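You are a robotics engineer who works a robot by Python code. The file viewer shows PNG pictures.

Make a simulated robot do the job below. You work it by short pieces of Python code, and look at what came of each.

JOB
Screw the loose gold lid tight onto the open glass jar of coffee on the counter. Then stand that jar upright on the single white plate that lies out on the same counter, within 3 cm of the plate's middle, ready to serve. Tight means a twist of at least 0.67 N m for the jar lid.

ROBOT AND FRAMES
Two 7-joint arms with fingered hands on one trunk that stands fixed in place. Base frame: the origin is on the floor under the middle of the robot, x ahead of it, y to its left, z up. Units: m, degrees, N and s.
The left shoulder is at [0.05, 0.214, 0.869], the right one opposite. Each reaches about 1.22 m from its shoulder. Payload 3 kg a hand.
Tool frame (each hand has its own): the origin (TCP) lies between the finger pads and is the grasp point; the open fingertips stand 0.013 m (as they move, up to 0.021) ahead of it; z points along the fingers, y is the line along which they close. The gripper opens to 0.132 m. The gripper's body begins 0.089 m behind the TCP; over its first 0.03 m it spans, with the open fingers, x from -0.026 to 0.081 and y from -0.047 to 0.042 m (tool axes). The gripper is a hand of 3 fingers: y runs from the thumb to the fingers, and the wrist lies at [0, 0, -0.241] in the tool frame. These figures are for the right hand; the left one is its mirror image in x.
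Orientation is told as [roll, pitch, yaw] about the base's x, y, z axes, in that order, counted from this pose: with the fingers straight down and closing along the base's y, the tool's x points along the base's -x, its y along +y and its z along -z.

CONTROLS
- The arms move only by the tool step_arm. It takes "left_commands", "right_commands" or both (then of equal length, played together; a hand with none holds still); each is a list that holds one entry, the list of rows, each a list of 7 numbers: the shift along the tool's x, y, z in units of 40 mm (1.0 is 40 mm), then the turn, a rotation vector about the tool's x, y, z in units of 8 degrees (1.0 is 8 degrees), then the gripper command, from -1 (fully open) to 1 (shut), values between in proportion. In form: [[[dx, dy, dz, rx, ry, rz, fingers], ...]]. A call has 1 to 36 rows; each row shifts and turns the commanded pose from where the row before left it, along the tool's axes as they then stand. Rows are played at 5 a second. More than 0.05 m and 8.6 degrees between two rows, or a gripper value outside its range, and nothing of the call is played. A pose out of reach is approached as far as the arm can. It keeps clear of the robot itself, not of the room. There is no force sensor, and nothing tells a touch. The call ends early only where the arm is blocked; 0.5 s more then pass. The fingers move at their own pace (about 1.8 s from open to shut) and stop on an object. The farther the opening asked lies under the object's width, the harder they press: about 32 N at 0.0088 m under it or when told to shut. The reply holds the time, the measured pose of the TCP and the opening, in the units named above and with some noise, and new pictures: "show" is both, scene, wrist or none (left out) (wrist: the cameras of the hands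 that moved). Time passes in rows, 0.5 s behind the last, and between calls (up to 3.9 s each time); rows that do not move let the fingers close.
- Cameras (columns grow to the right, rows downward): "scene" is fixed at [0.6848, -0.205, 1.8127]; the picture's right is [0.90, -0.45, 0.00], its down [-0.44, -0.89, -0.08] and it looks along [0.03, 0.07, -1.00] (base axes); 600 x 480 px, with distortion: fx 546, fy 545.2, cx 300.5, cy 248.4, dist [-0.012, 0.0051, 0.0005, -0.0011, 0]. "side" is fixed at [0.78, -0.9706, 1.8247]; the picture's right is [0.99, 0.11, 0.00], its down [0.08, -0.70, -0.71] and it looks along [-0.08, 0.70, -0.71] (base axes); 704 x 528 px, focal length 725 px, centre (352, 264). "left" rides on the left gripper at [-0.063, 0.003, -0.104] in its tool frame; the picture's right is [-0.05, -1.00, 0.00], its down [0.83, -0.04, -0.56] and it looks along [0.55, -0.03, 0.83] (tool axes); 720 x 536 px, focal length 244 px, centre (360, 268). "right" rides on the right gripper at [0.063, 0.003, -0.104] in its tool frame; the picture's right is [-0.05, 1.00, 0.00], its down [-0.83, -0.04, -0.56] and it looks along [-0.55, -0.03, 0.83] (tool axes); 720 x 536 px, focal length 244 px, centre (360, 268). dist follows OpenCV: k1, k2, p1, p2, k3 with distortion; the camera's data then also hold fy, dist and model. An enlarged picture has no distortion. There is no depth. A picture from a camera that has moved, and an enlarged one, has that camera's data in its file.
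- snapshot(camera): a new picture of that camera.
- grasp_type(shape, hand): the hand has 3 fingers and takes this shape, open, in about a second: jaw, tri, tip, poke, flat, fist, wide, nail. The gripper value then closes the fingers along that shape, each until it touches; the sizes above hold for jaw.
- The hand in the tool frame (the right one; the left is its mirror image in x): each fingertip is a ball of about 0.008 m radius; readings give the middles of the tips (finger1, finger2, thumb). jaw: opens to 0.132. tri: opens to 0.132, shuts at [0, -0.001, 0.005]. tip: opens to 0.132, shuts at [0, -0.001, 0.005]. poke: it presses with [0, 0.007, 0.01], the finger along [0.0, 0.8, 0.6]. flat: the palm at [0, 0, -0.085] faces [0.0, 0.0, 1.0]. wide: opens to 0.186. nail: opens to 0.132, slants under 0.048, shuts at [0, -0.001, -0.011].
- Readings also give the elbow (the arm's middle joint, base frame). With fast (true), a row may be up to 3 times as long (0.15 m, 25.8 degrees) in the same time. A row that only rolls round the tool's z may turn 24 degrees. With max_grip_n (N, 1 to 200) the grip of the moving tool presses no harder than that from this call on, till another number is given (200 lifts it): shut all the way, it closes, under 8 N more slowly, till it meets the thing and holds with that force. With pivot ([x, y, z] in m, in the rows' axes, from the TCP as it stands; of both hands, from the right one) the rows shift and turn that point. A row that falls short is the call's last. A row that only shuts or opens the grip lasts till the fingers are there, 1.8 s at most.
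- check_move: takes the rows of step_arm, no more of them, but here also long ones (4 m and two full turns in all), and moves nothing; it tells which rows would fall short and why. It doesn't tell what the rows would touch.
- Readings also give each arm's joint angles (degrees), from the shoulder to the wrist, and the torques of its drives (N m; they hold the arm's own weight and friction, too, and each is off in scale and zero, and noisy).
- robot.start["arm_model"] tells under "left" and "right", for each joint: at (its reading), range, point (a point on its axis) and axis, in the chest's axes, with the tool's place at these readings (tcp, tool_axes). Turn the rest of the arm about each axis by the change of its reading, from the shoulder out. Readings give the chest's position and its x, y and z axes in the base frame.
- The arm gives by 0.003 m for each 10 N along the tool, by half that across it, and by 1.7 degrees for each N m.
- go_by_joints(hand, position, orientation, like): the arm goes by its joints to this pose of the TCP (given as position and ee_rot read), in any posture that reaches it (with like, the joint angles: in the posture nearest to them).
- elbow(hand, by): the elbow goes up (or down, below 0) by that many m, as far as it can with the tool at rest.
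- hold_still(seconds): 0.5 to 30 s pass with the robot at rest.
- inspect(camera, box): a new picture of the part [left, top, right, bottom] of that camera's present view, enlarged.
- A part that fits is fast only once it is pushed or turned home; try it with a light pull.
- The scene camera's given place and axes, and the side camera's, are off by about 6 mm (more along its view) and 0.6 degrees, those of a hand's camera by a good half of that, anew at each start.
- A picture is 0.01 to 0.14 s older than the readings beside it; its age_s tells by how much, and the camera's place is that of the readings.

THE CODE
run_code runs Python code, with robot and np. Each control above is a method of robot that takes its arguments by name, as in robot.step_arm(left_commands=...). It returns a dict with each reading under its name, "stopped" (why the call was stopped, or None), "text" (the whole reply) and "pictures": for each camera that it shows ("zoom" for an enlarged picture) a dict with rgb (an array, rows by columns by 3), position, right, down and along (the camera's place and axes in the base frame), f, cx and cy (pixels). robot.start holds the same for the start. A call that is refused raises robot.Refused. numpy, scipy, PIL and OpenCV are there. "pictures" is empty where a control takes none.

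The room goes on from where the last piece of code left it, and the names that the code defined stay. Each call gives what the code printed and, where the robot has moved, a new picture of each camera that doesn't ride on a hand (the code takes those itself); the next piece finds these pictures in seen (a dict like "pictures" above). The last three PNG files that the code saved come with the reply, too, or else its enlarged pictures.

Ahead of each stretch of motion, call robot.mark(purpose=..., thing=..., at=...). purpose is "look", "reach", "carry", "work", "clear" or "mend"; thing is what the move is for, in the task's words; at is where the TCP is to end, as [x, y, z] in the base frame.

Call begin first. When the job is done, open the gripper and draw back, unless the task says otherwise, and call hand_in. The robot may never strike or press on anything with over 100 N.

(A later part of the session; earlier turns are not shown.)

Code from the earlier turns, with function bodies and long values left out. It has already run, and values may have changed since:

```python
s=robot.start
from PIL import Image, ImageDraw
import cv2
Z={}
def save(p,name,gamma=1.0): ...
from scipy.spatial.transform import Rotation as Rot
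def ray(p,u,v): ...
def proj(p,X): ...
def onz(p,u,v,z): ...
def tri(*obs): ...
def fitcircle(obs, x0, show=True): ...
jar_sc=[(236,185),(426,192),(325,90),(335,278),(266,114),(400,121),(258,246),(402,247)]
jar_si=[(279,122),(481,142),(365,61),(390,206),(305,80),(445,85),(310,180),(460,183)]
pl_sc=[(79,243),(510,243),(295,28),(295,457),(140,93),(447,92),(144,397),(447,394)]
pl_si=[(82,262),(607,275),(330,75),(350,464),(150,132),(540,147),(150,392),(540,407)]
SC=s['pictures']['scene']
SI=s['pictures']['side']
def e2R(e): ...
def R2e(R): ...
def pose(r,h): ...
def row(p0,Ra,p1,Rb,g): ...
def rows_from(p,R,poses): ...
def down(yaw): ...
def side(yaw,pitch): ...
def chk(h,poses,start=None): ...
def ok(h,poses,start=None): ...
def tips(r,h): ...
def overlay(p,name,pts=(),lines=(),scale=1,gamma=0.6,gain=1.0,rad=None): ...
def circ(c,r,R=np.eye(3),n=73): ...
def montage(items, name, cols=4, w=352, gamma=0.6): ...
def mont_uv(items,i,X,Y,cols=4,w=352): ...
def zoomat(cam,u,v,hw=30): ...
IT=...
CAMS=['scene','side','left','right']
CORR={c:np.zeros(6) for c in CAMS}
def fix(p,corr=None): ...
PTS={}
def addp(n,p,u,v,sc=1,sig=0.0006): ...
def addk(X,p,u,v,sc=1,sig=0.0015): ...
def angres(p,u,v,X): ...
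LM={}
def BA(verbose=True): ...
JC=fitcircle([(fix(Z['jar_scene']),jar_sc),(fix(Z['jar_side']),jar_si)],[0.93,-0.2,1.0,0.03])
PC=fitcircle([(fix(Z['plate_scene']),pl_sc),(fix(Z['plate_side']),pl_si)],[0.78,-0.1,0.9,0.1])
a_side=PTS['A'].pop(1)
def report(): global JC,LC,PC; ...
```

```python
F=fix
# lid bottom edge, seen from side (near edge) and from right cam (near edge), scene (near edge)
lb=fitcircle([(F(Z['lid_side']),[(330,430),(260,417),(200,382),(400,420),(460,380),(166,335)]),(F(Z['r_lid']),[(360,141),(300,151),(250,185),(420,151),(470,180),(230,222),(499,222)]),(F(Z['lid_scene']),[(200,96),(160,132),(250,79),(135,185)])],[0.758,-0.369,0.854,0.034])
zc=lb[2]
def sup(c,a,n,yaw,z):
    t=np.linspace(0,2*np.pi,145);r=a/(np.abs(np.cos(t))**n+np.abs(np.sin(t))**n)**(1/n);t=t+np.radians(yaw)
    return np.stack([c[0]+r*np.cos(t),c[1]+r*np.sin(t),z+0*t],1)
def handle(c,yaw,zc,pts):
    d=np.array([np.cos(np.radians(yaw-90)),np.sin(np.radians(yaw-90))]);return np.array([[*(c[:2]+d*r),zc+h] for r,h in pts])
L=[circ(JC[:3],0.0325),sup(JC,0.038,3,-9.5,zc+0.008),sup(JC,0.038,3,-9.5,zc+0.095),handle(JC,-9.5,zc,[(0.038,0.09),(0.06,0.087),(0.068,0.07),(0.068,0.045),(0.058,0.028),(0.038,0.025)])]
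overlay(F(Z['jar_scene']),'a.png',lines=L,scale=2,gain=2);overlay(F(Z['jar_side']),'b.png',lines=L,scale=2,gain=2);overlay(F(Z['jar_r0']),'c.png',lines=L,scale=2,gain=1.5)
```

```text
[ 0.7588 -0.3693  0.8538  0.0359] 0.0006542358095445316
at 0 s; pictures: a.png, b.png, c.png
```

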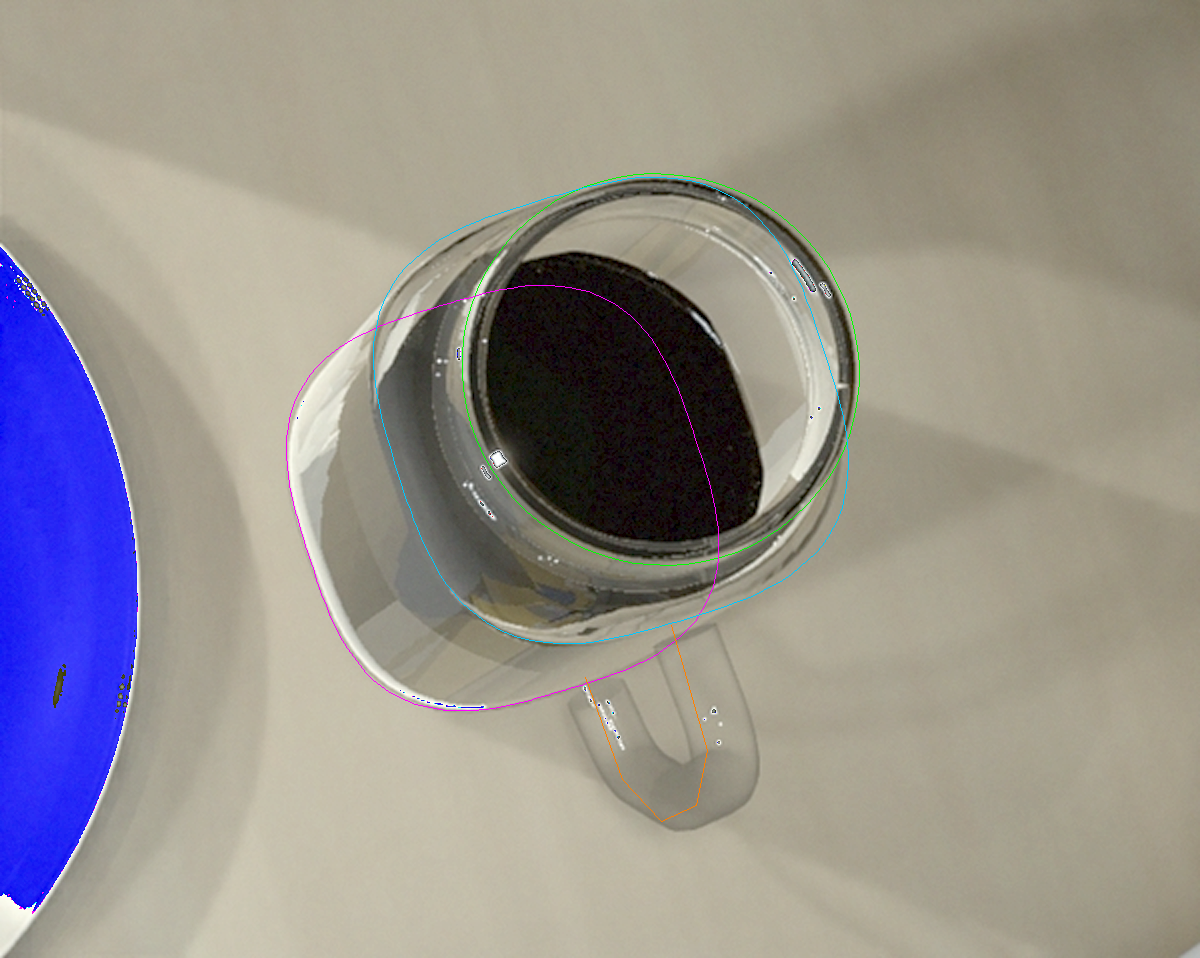

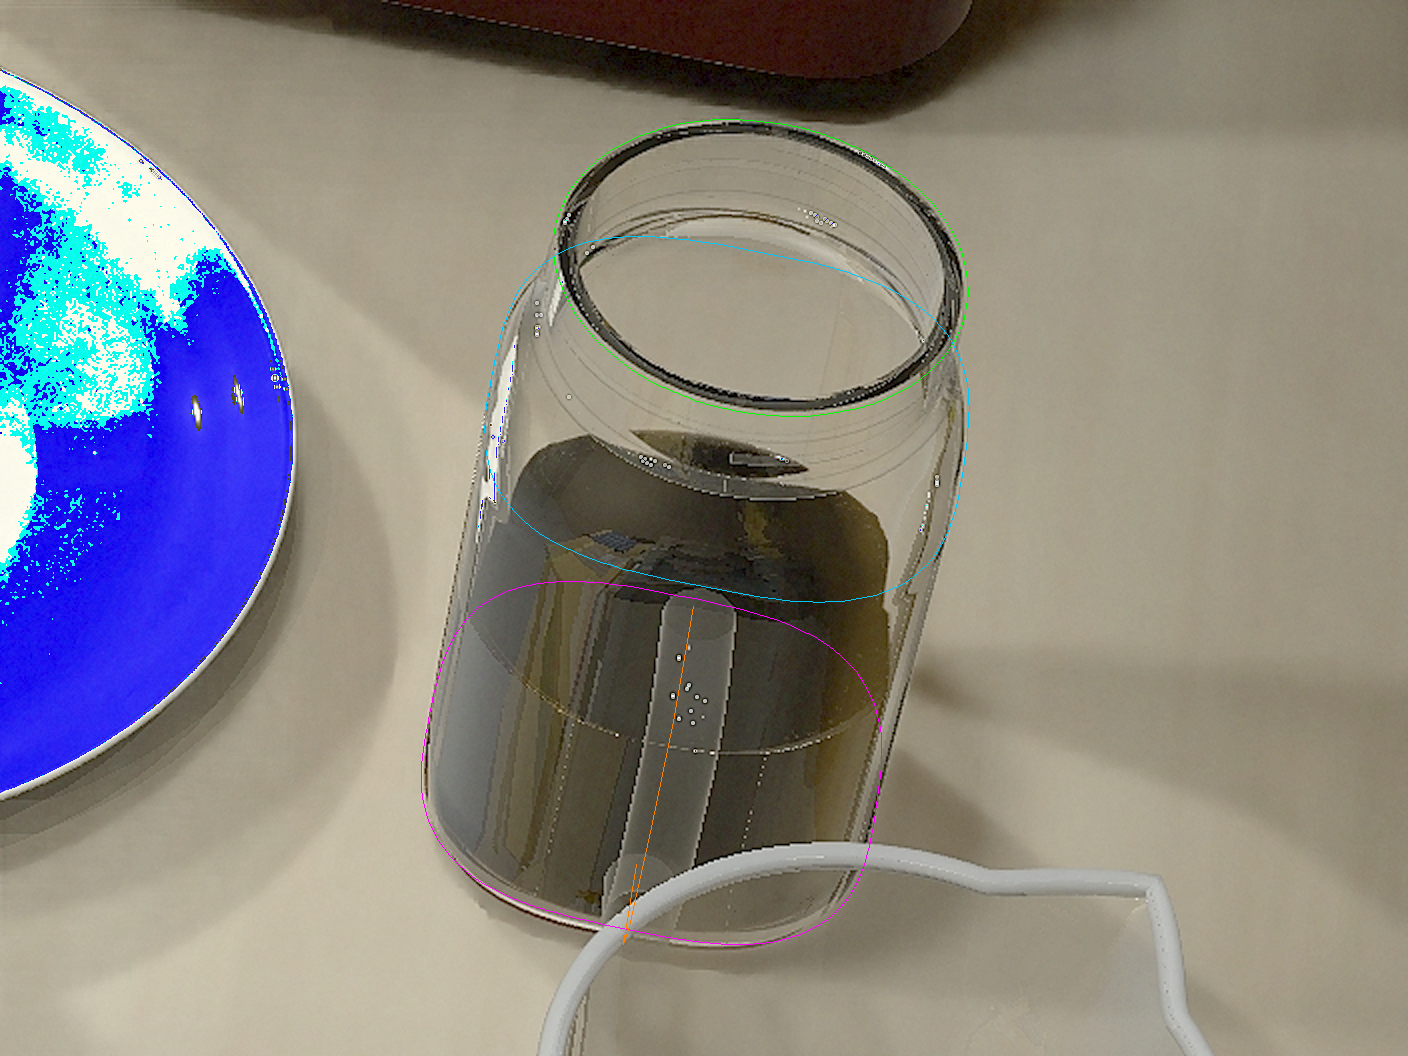

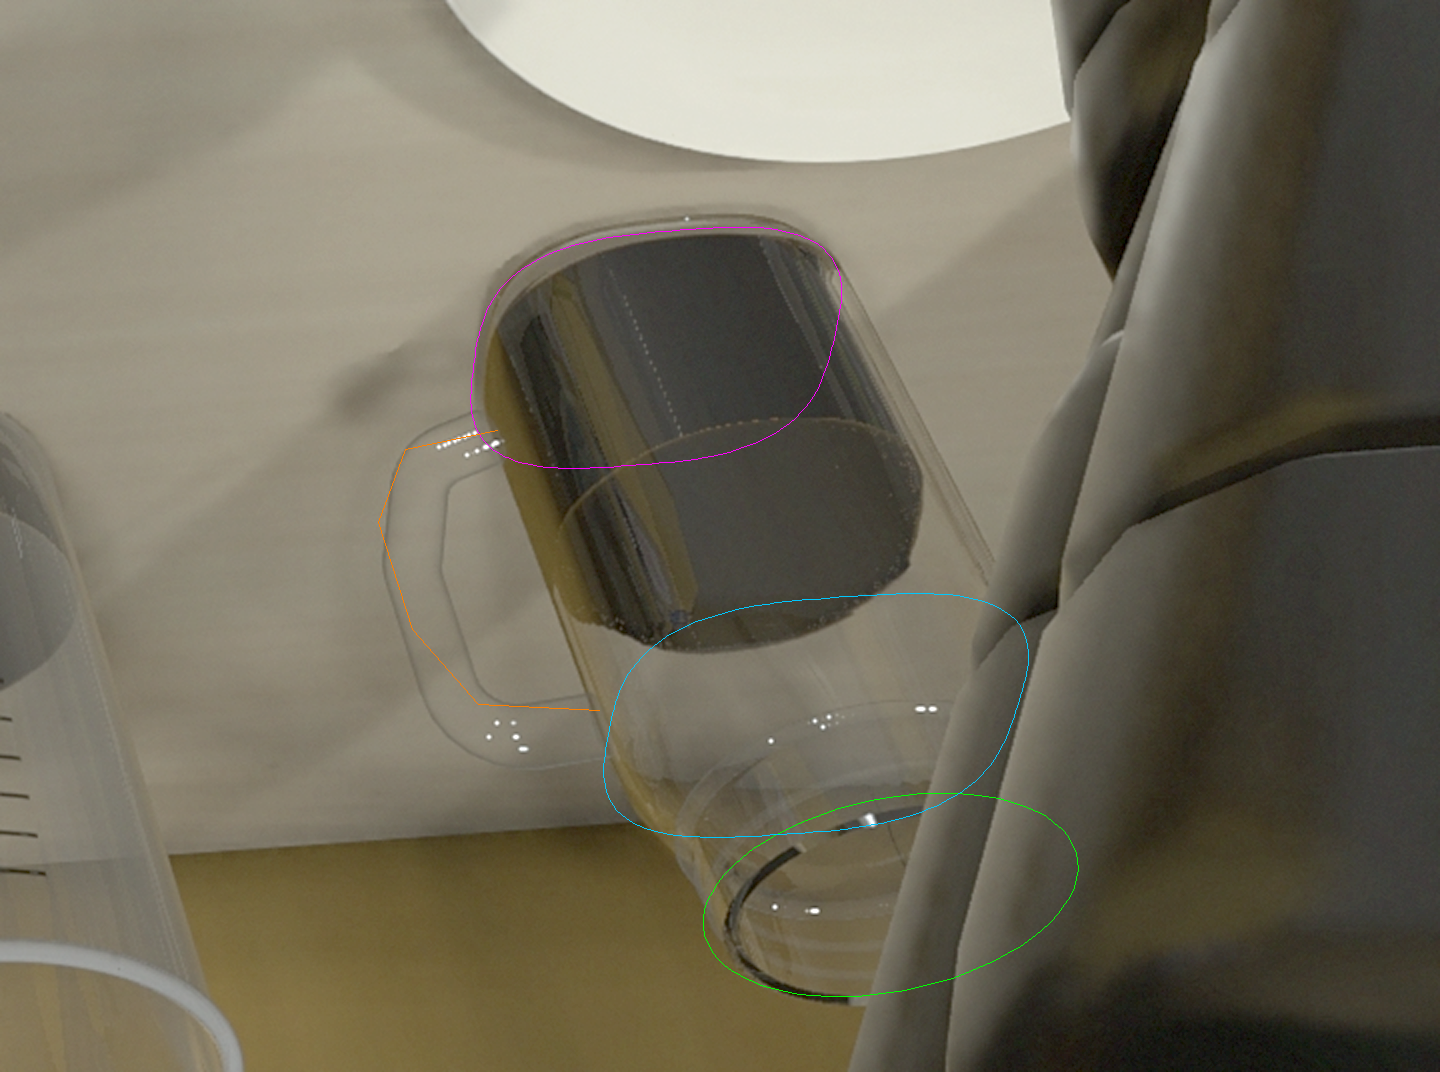

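```python
from scipy.interpolate import CubicSpline, PchipInterpolator
from scipy.spatial.transform import Slerp
def overlay(p,name,pts=(),lines=(),scale=1,gamma=0.6,gain=1.0,rad=None):
    a=cv2.resize(p['rgb'],None,fx=scale,fy=scale,interpolation=cv2.INTER_CUBIC).astype(float)
    a=(255*np.clip(a*gain/255.,0,1)**gamma).astype(np.uint8)
    im=Image.fromarray(a);d=ImageDraw.Draw(im)
    f=lambda X:(proj(p,X)+0.5)*scale-0.5
    for X in pts:
        u,v=f(X)[0];d.line([u-4,v,u+4,v],fill=(255,0,0));d.line([u,v-4,u,v+4],fill=(255,0,0))
        if rad:
            dep=(np.array(X)-p['position'])@p['along'];rr=abs(rad*p['f']/dep*scale);d.ellipse([u-rr,v-rr,u+rr,v+rr],outline=(0,255,255))
    for i,L in enumerate(lines):
        d.line([tuple(q) for q in f(np.array(L))],fill=[(0,255,0),(255,0,255),(0,200,255),(255,128,0)][i%4])
    im.save(name)
BO=np.array([onz(F(Z['bl_scene']),u/2,v/2,0.865)[:2] for u,v in [(190,320),(250,520),(300,670),(360,750),(440,800),(520,822),(620,810),(1060,675)]]);print(BO)
def bl_dist(X):
    X=np.atleast_2d(X)[:,:2];P=np.vstack([BO[0]+(BO[0]-BO[1])*3,BO]);d=np.full(len(X),9.)
    for a,b in zip(P[:-1],P[1:]):
        t=np.clip((X-a)@(b-a)/((b-a)@(b-a)),0,1);d=np.minimum(d,np.linalg.norm(X-a-t[:,None]*(b-a),axis=1))
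    return d
def gw(w): return float(np.clip(1-2*w/0.132,-1,1))
def ease(n,a=0.3,b=0.3):
    t=np.linspace(0,1,400);v=np.minimum(1,np.minimum((t+1e-9)/a if a else 9,(1-t+1e-9)/b if b else 9));v=np.sin(v*np.pi/2)
    c=np.concatenate([[0],np.cumsum((v[1:]+v[:-1])/2)]);c/=c[-1];return np.interp(np.arange(1,n+1)/n,t,c)
def path(P,Ra,Rb,n,g0,g1=None,rot_span=(0,1),a=0.3,b=0.3):
    P=np.array(P,float);g1=g0 if g1 is None else g1
    u=np.concatenate([[0],np.cumsum(np.linalg.norm(np.diff(P,axis=0),axis=1))]);u=u/max(u[-1],1e-9) if u[-1]>0 else np.linspace(0,1,len(P))
    sp=PchipInterpolator(u,P) if len(P)>2 else (lambda t:P[0]+t*(P[1]-P[0]))
    w=Rot.from_matrix(Ra.T@Rb).as_rotvec();out=[]
    for t in ease(n,a,b):
        k=np.clip((t-rot_span[0])/(rot_span[1]-rot_span[0]),0,1)
        out.append((np.array(sp(t)),Ra@Rot.from_rotvec(w*k).as_matrix(),g0+(g1-g0)*min(1,t*1.3)))
    return out
rd=[robot.snapshot(camera='side') for i in range(3)];print(rd[0].keys())
am=s['arm_model']
CMD={h:((np.array(am[h]['tcp'])+s['chest position']+pose(s,h)[0])/2,Rot.from_matrix(np.array(am[h]['tool_axes']).T).as_matrix()) for h in('left','right')}
print({h:(CMD[h][0],R2e(CMD[h][1])) for h in CMD})
Rg=side(-35,10);JX=np.array([0.9447,-0.1465,zc+0.065]);G=JX-0.011*Rg[:,2];Pre=G-0.085*Rg[:,2]
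Lp=path([CMD['left'][0],[0.68,-0.025,1.02],[0.79,-0.062,0.958],Pre],CMD['left'][1],Rg,20,-1,gw(0.12),rot_span=(0,0.92))
Rl=down(60);LG=np.array([0.7587,-0.3693,zc+0.022])
Rp=path([CMD['right'][0],[0.66,-0.34,1.06],LG+[-0.004,0.001,0.085],LG+[0,0,0.05]],CMD['right'][1],Rl,20,-1,gw(0.094),rot_span=(0,0.9))
def lclear(ps):
    for p,R,g in ps:
        w=(1-g)/2*0.132
        sph=[([0,w/2+0.008,0.008],0.022),([0,0.05,-0.05],0.022),([0,0,-0.11],0.047),([-0.07,0,-0.11],0.02),([0,0,-0.2],0.055),([0,0,-0.241],0.055)]
        print(p,np.round([bl_dist(p+R@np.array(c))[0]-r for c,r in sph],3),round(min((p+R@np.array(c))[2]-r for c,r in sph),3))
lclear(Lp[4:]+[(G,Rg,gw(0.12))])
def mk(h,ps): 
    rr=rows_from(*CMD[h],ps);a=np.array(rr);print(h,len(rr),'max step',np.linalg.norm(a[:,:3],axis=1).max()*40,np.linalg.norm(a[:,3:6],axis=1).max()*8);return [rr]
print(robot.check_move(left_commands=mk('left',Lp+[(G,Rg,0)]),right_commands=mk('right',Rp+[(LG,Rl,0)]))['text'])
```

```text
[[0.7935 0.2334]
 [0.7825 0.1682]
 [0.7758 0.1191]
 [0.7813 0.0886]
 [0.7962 0.0639]
 [0.815  0.0471]
 [0.8438 0.037 ]
 [0.9823 0.0156]]
dict_keys(['stopped', 'text', 'taken', 'pictures'])
{'left': (array([0.529 , 0.0666, 1.1177]), array([ -0.0057,  -0.0035, -12.4741])), 'right': (array([ 0.4551, -0.2789,  1.1678]), array([ -0.0003,  -0.0233, -12.4685]))}
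[0.5834 0.0271 1.0806] [0.149 0.172 0.183 0.153 0.195 0.204] 1.048
[0.6032 0.0146 1.0677] [0.13  0.157 0.174 0.149 0.192 0.204] 1.034
[0.6235 0.0029 1.0548] [0.11  0.142 0.165 0.145 0.188 0.202] 1.021
[ 0.6441 -0.0081  1.0419] [0.09  0.126 0.155 0.14  0.182 0.199] 1.008
[ 0.665  -0.0183  1.0291] [0.073 0.11  0.144 0.134 0.175 0.195] 0.996
[ 0.6863 -0.0276  1.0162] [0.059 0.095 0.133 0.128 0.166 0.188] 0.983
[ 0.708  -0.0357  1.0026] [0.044 0.081 0.12  0.12  0.155 0.179] 0.971
[ 0.7302 -0.0428  0.9888] [0.033 0.066 0.107 0.111 0.143 0.167] 0.958
[ 0.7528 -0.0497  0.9756] [0.025 0.051 0.093 0.102 0.128 0.154] 0.946
[ 0.7758 -0.0571  0.964 ] [0.024 0.04  0.078 0.093 0.112 0.138] 0.936
[ 0.7988 -0.0652  0.9547] [0.027 0.031 0.064 0.085 0.094 0.12 ] 0.928
[ 0.8207 -0.0736  0.9474] [0.033 0.029 0.053 0.077 0.077 0.102] 0.923
[ 0.8398 -0.0811  0.9418] [0.038 0.029 0.045 0.071 0.062 0.085] 0.914
[ 0.8546 -0.0871  0.9381] [0.041 0.032 0.04  0.068 0.053 0.072] 0.91
[ 0.864  -0.0909  0.9361] [0.044 0.035 0.039 0.068 0.047 0.065] 0.908
[ 0.8673 -0.0923  0.9355] [0.045 0.036 0.038 0.068 0.045 0.062] 0.908
[ 0.9358 -0.1403  0.9207] [0.083 0.073 0.066 0.099 0.03  0.032] 0.893
left 21 max step 84.99999999999999 5.74018837743364
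right 21 max step 50.00000000000004 5.14859650342581
every row is in reach
left fingertips at the last pose, as now bent (base frame): [[0.984, -0.084, 0.932], [0.981, -0.081, 0.908], [0.896, -0.204, 0.92]]
right fingertips at the last pose, as now bent (base frame): [[0.688, -0.343, 0.871], [0.7, -0.322, 0.871], [0.823, -0.407, 0.872]]
at 0 s; pictures: scene, side
```

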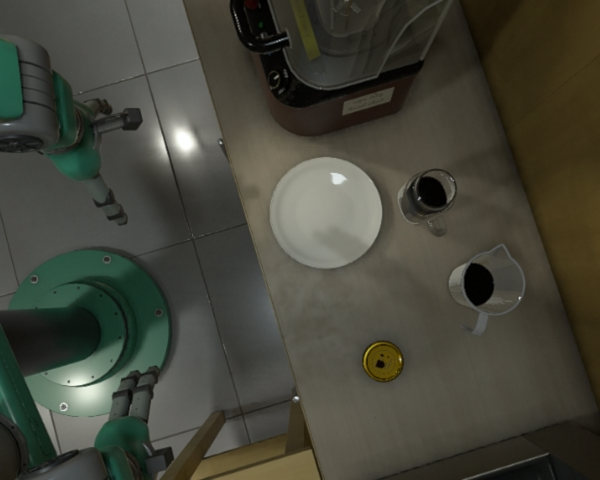

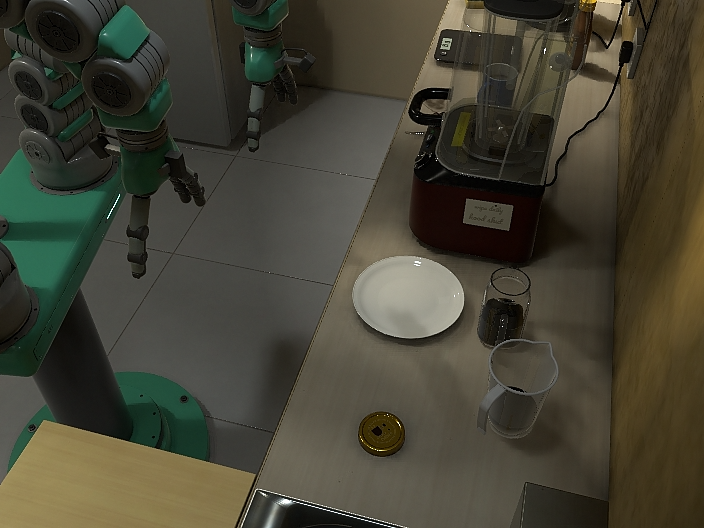

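```python
SP=np.array([0.725,-0.275])
LS=np.array([*SP,zc+0.065])-0.011*Rg[:,2]
Lq=[(Pre,Rg,0),(G,Rg,0),(G+[-0.03,0,0.035],Rg,0),(LS+[0,0,0.03],Rg,0),(LS,Rg,0)]
top=np.array([*SP,zc+0.14])
Rq=[(LG+[0,0,0.05],Rl,0),(LG,Rl,0),(LG+[-0.02,0,0.1],Rl,0),(LG+[-0.03,0.02,0.15],Rl,0),(top+[0,0,0.03],down(70),0)]
for y in (70,30,-10,-50,-90,-130,-170,-210,-240,-255,-265,-275):
    Rq.append((top,down(y),0));Lq.append(Lq[-1])
r=robot.check_move(left_commands=[rows_from(*CMD['left'],Lq)],right_commands=[rows_from(*CMD['right'],Rq)]);print(r['text'])
for y in (66,70,74,78,82): print(y,ok('right',[(LG+[0,0,0.05],down(30),0),(LG,down(y),0)],CMD['right']),ok('right',[(top,down(30),0),(top,down(y),0)],CMD['right']))
```

```text
every row is in reach
left fingertips at the last pose, as now bent (base frame): [[0.764, -0.212, 0.932], [0.761, -0.21, 0.908], [0.676, -0.332, 0.92]]
right fingertips at the last pose, as now bent (base frame): [[0.65, -0.281, 0.989], [0.652, -0.257, 0.989], [0.799, -0.282, 0.99]]
66 None None
70 None None
74 None None
78 None None
82 None None
at 0 s; pictures: scene, side
```

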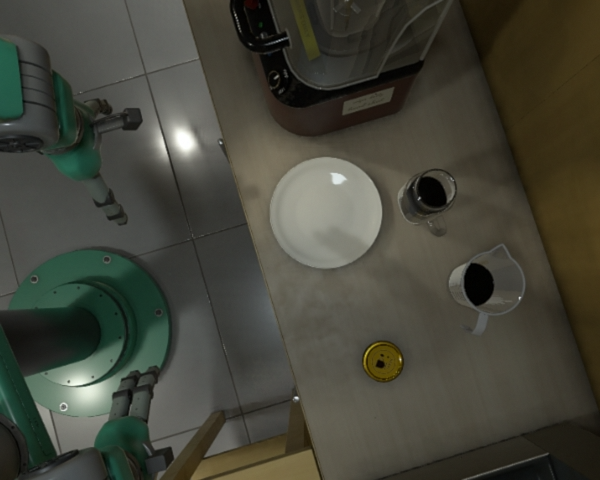

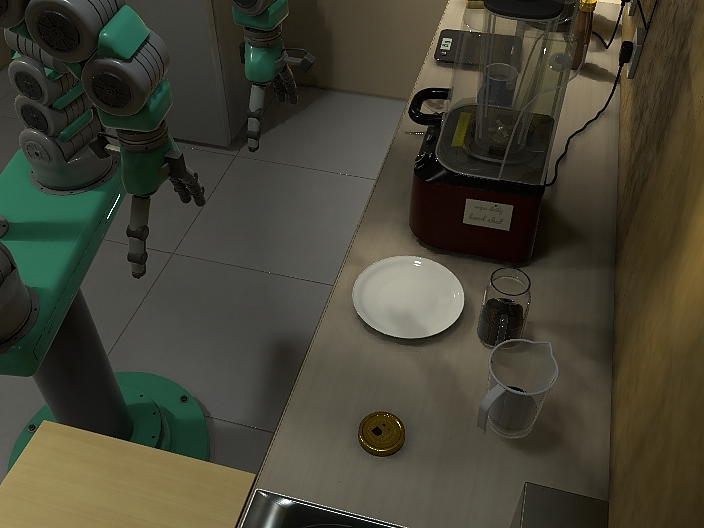

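```python
LOG=[]
def show(r):
    print('t',r['clock'],'stopped',r['stopped'])
    for h in('left','right'):
        if h+'_position' not in r: continue
        p,R=pose(r,h);e=np.degrees(Rot.from_matrix(R@CMD[h][1].T).as_rotvec())
        print(h,p,r[h+'_ee_rot'],'err mm',np.round((p-CMD[h][0])*1000,1),'deg',np.round(e,1),'w',r[h+'_gripper_width'])
        print('   tips',r[h+'_fingertips']);print('   q',r[h+'_joint angles'],'tau',r[h+'_joint torques'])
def go(left=None,right=None,**kw):
    a={}
    if left: a['left_commands']=mk('left',left)
    if right: a['right_commands']=mk('right',right)
    r=robot.step_arm(**a,**kw)
    if left: CMD['left']=(left[-1][0],left[-1][1])
    if right: CMD['right']=(right[-1][0],right[-1][1])
    for k,p in r['pictures'].items(): p['cam']=k
    LOG.append(r);show(r);return r
def snap(cam):
    p=robot.snapshot(camera=cam)['pictures'][cam];p['cam']=cam;return p
def zoomX(cam,X,hw,base=None):
    b=base or snap(cam);u,v=proj(F(b),X)[0];return zoomat(cam,u,v,hw)
Rl=down(65)
Lp=path([CMD['left'][0],[0.68,-0.04,1.02],[0.79,-0.07,0.958],Pre],CMD['left'][1],Rg,20,-1,gw(0.12),rot_span=(0,0.92))
Rp=path([CMD['right'][0],[0.66,-0.34,1.06],LG+[-0.004,0.001,0.075],LG+[0,0,0.04]],CMD['right'][1],Rl,20,-1,gw(0.094),rot_span=(0,0.9))
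robot.mark(purpose='reach',thing='glass jar of coffee (left hand) and gold lid (right hand)',at=[float(x) for x in G])
r=go(Lp,Rp)
P1={c:snap(c) for c in CAMS}
overlay(F(P1['left']),'a.png',lines=L,pts=list(tips(r,'left')),rad=0.008,scale=2)
overlay(F(P1['right']),'b.png',lines=[circ(lb[:3],lb[3]),circ(LC,0.0205)],pts=list(tips(r,'right')),rad=0.008,scale=2)
```

```text
left 20 max step 27.45240743638288 5.74018837743364
right 20 max step 29.23961971159683 5.503826306358506
t 4.4 stopped None
left [ 0.8672 -0.092   0.9366] [1.2, -80.0, -36.1] err mm [-0.1  0.3  1.1] deg [ 0.2 -0.1  0.1] w 0.1205
   tips [[-0.012, 0.0679, 0.0057], [0.0125, 0.0685, 0.0055], [-0.0004, -0.0686, 0.0048]]
   q [-32.4, 17.0, 22.8, 22.4, -50.0, -13.6, 92.9] tau [0.19, -20.24, -3.78, -2.42, 0.16, -0.88, -0.13]
right [ 0.7583 -0.3697  0.9162] [0.0, 0.0, 65.1] err mm [-0.4 -0.4  0.4] deg [-0.   0.   0.1] w 0.0921
   tips [[0.0114, 0.0543, 0.0051], [-0.0119, 0.0547, 0.0048], [-0.0001, -0.0561, 0.0036]]
   q [-3.5, 19.5, 10.7, 7.2, -11.0, 30.2, -170.1] tau [-0.08, -24.26, -1.66, -4.21, 0.04, 0.06, -0.1]
at 4 s; pictures: scene, side, a.png, b.png
```

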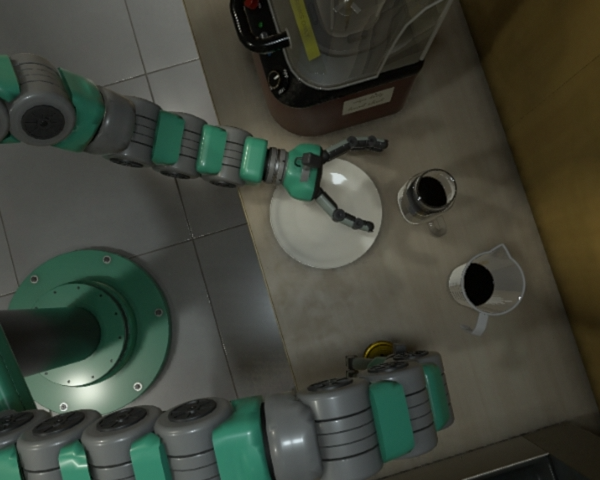

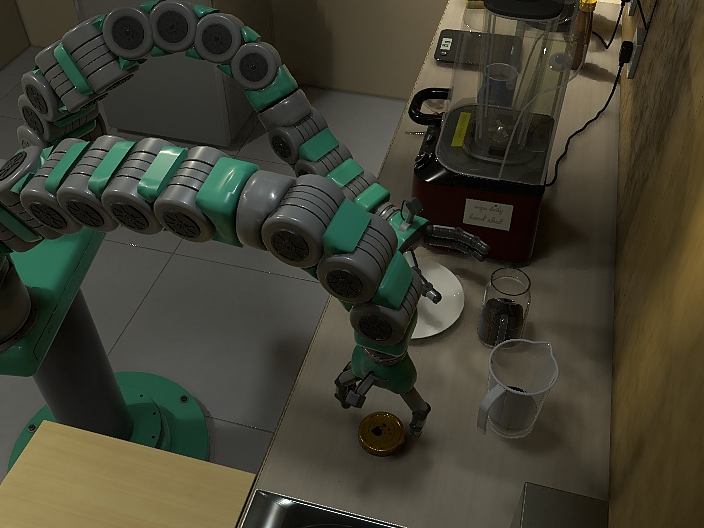

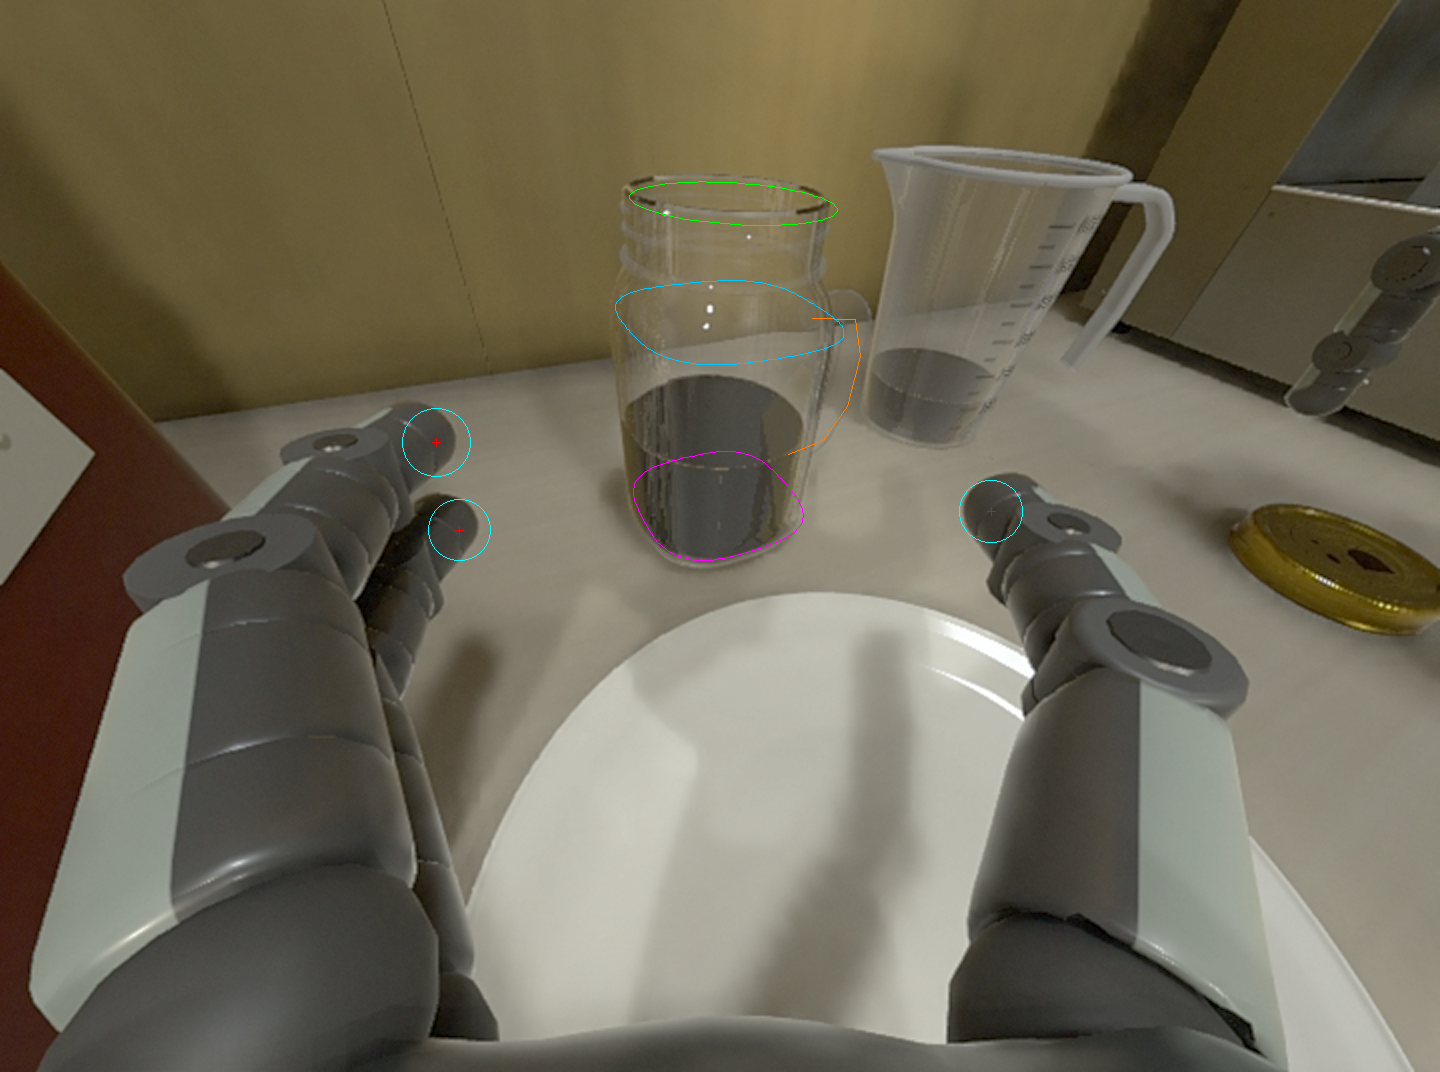

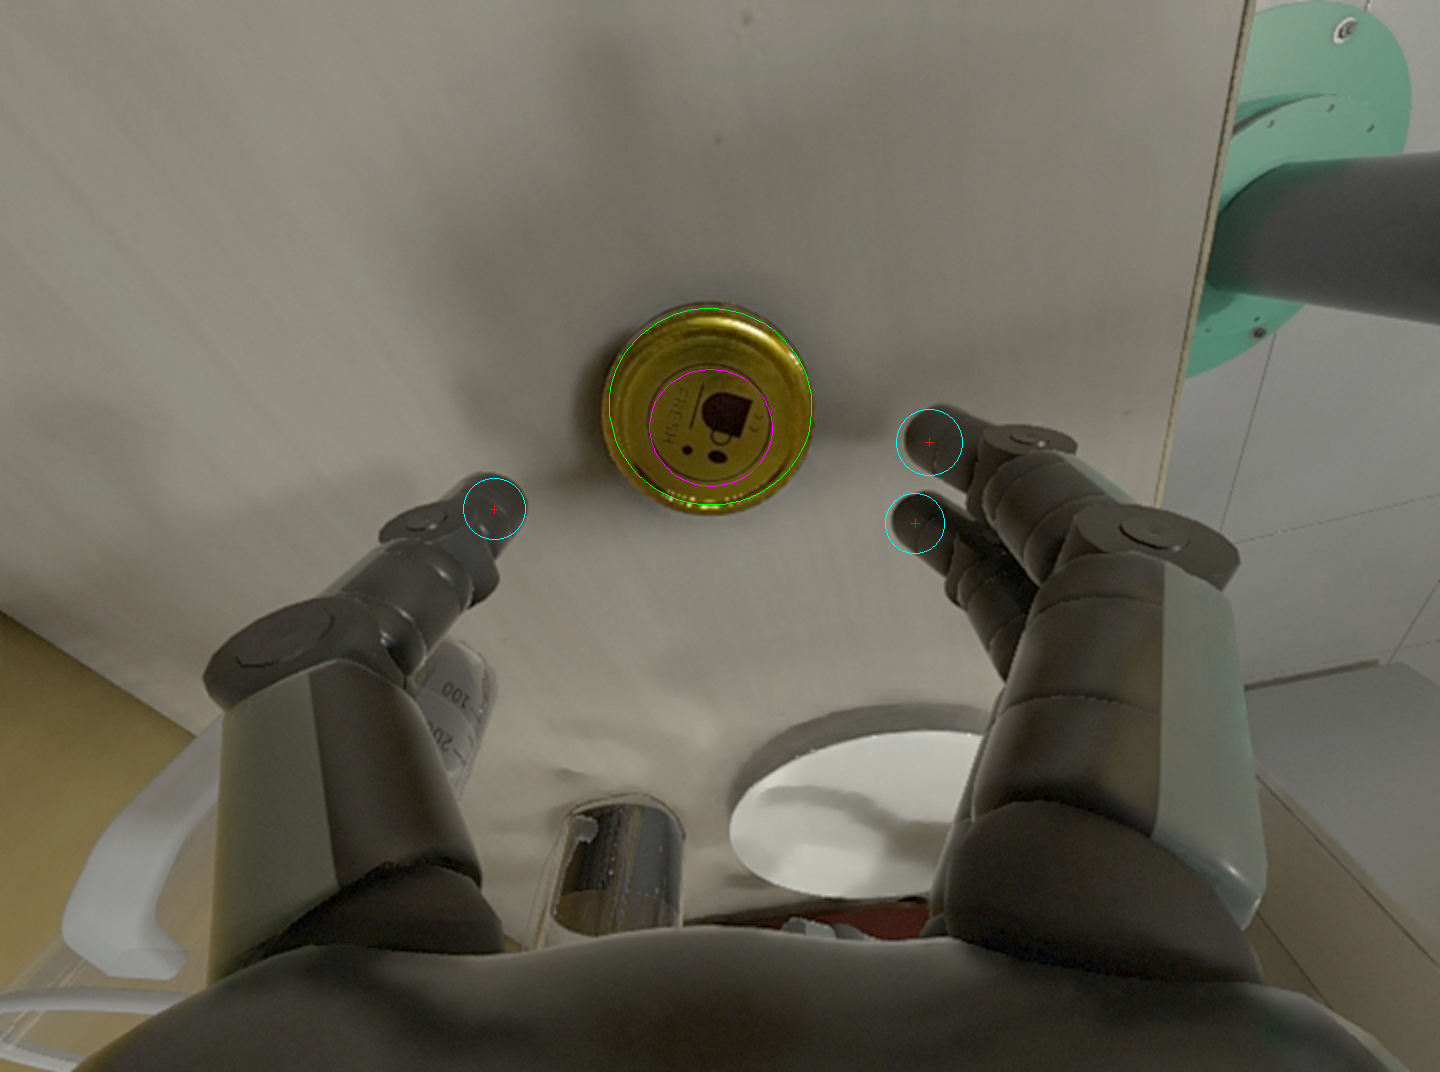

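```python
for h in('left','right'):
    p,R=pose(r,h)
    for i in range(4):
        q=snap(h);print(h,R.T@(q['position']-p),R.T@q['along'],R.T@q['right'],q['f'],q['cx'],q['cy'])
    p,R=pose(s,h)
    for q in [s['pictures'][h],Z[h[0]+'_mid']]: print(' start',R.T@(q['position']-p),R.T@q['along'],q['f'],q['cx'],q['cy'])
Z['r_lid1']=zoomX('right',LC,65,P1['right'])
Z['l_jar1']=zoomX('left',[JC[0],JC[1],0.93],110,P1['left'])
Z['s_lid1']=zoomX('side',LC+[0,0,0.03],60,P1['side'])
overlay(F(Z['r_lid1']),'a.png',pts=[LM[n] for n in('dot','bean','cupA','cupB')],scale=2)
overlay(F(Z['l_jar1']),'b.png',scale=2)
overlay(F(Z['s_lid1']),'c.png',pts=list(tips(r,'right')),rad=0.008,scale=2,gain=1.5)
```

```text
left [-0.0627  0.0048 -0.1037] [ 0.5542 -0.0288  0.832 ] [-0.051  -0.9987 -0.0006] 244.0 360.0 268.0
left [-0.0627  0.0048 -0.1037] [ 0.5542 -0.0288  0.832 ] [-0.051  -0.9987 -0.0006] 244.0 360.0 268.0
left [-0.0627  0.0048 -0.1037] [ 0.5542 -0.0288  0.832 ] [-0.051  -0.9987 -0.0006] 244.0 360.0 268.0
left [-0.0627  0.0048 -0.1037] [ 0.5542 -0.0288  0.832 ] [-0.051  -0.9987 -0.0006] 244.0 360.0 268.0
 start [-0.0643  0.0043 -0.1036] [ 0.5518 -0.0289  0.8335] 244.0 360.0 268.0
 start [-0.0643  0.0043 -0.1036] [ 0.5518 -0.0289  0.8335] 418.2 360.0 288.6
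right [ 0.0632  0.0036 -0.1034] [-0.5543 -0.0289  0.8319] [-0.0516  0.9987  0.0003] 244.0 360.0 268.0
right [ 0.0632  0.0036 -0.1034] [-0.5543 -0.0289  0.8319] [-0.0516  0.9987  0.0003] 244.0 360.0 268.0
right [ 0.0632  0.0036 -0.1034] [-0.5543 -0.0289  0.8319] [-0.0516  0.9987  0.0003] 244.0 360.0 268.0
right [ 0.0632  0.0036 -0.1034] [-0.5543 -0.0289  0.8319] [-0.0516  0.9987  0.0003] 244.0 360.0 268.0
 start [ 0.0648  0.0034 -0.1041] [-0.5538 -0.0267  0.8322] 244.0 360.0 268.0
 start [ 0.0648  0.0034 -0.1041] [-0.5538 -0.0267  0.8322] 438.8 342.0 248.2
at 4 s; pictures: a.png, b.png, c.png
```

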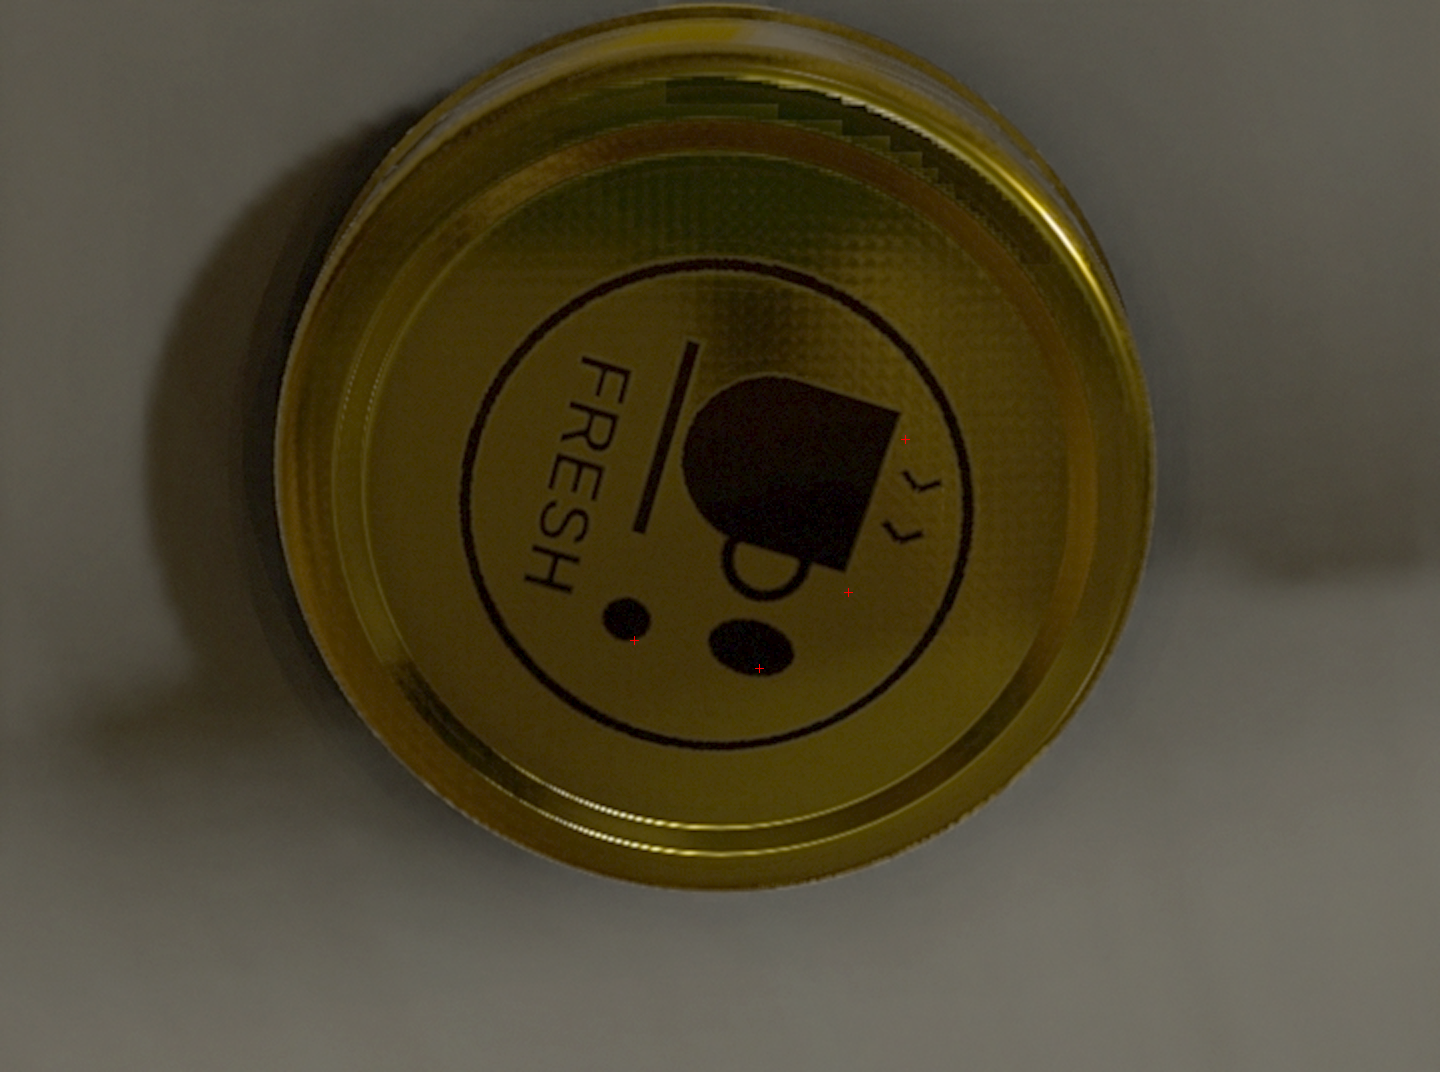

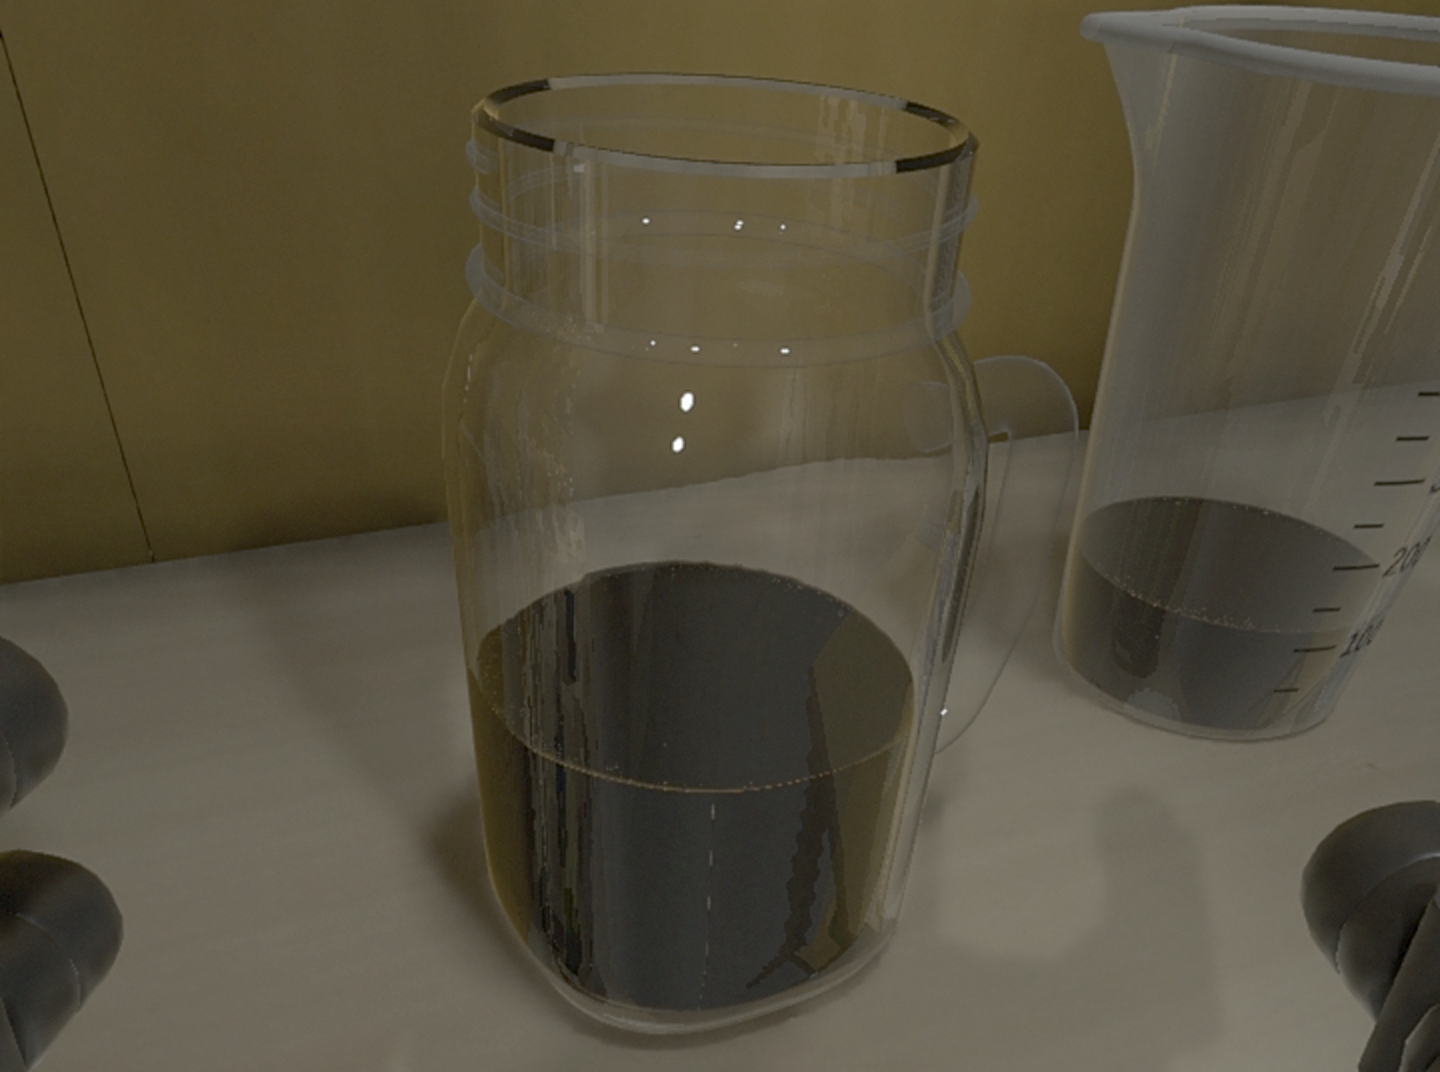

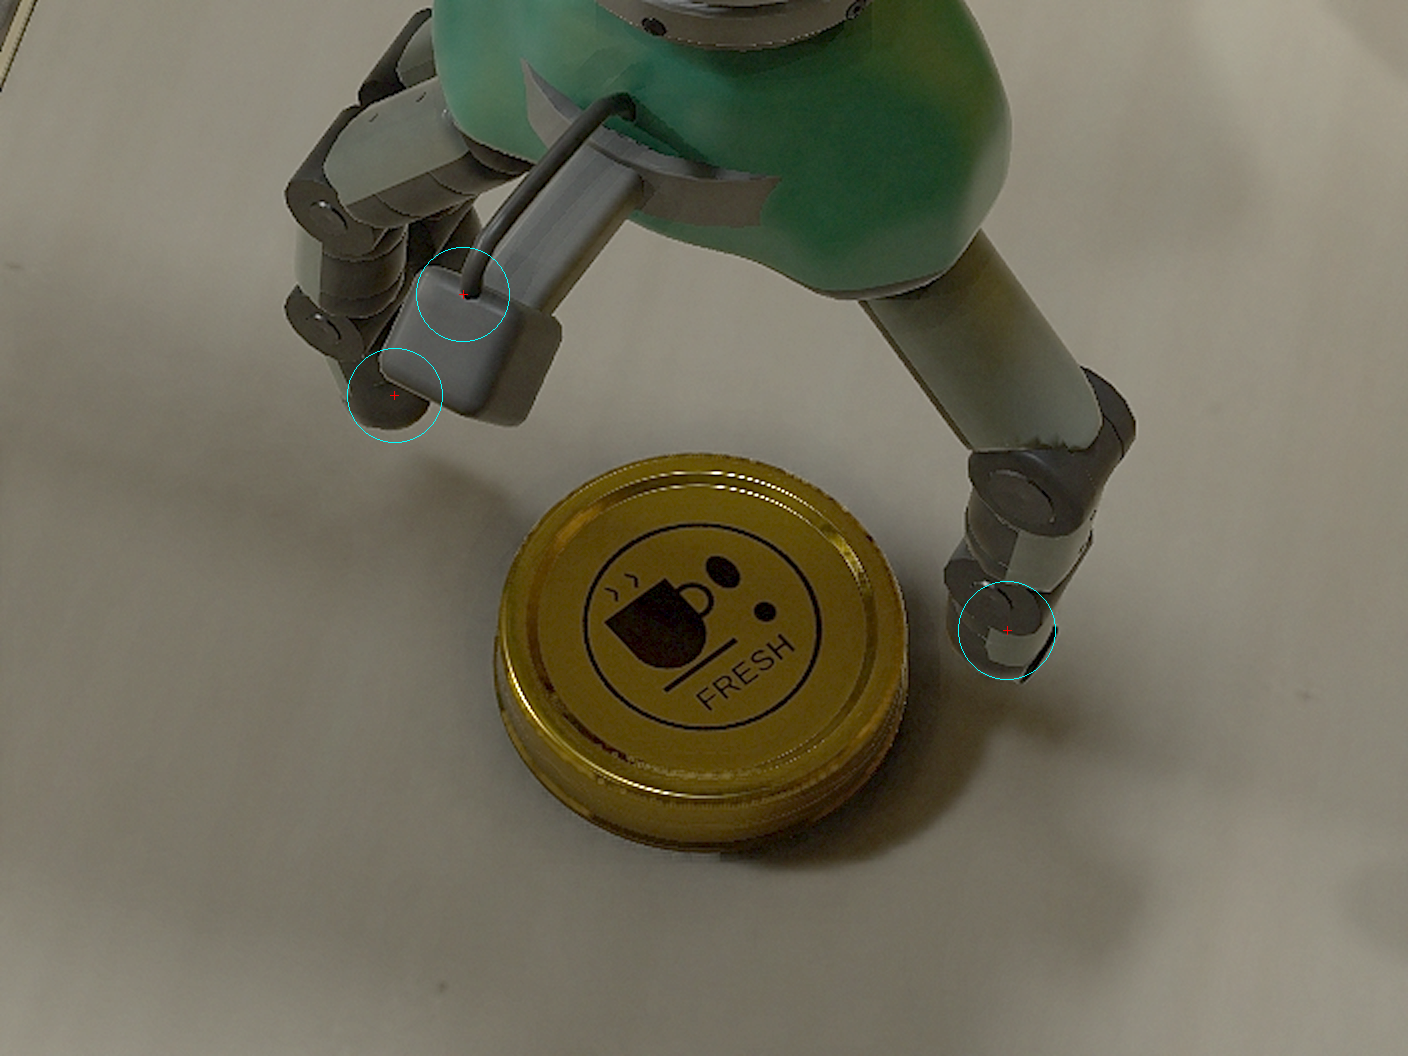

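```python
Z['l_lid1']=zoomX('left',LC,50,P1['left'])
Z['l_lab1']=zoomX('left',LM['lab2']+[-0.01,0,0],50,P1['left'])
Z['sc_lh1']=zoomX('scene',pose(r,'left')[0]-0.03*Rg[:,2],65,P1['scene'])
Z['si_lh1']=zoomX('side',pose(r,'left')[0],55,P1['side'])
Z['r_bolt1']=zoomat('right',672,40,40)
IT2=[(k,Z[k]) for k in('l_lid1','l_lab1','r_bolt1')]
montage(IT2,'a.png',cols=3,w=536)
overlay(F(Z['sc_lh1']),'b.png',pts=list(tips(r,'left')),rad=0.008,scale=2,gain=1.3)
overlay(F(Z['si_lh1']),'c.png',pts=list(tips(r,'left')),rad=0.008,scale=2,gain=1.5)
```

```text
at 4 s; pictures: a.png, b.png, c.png
```

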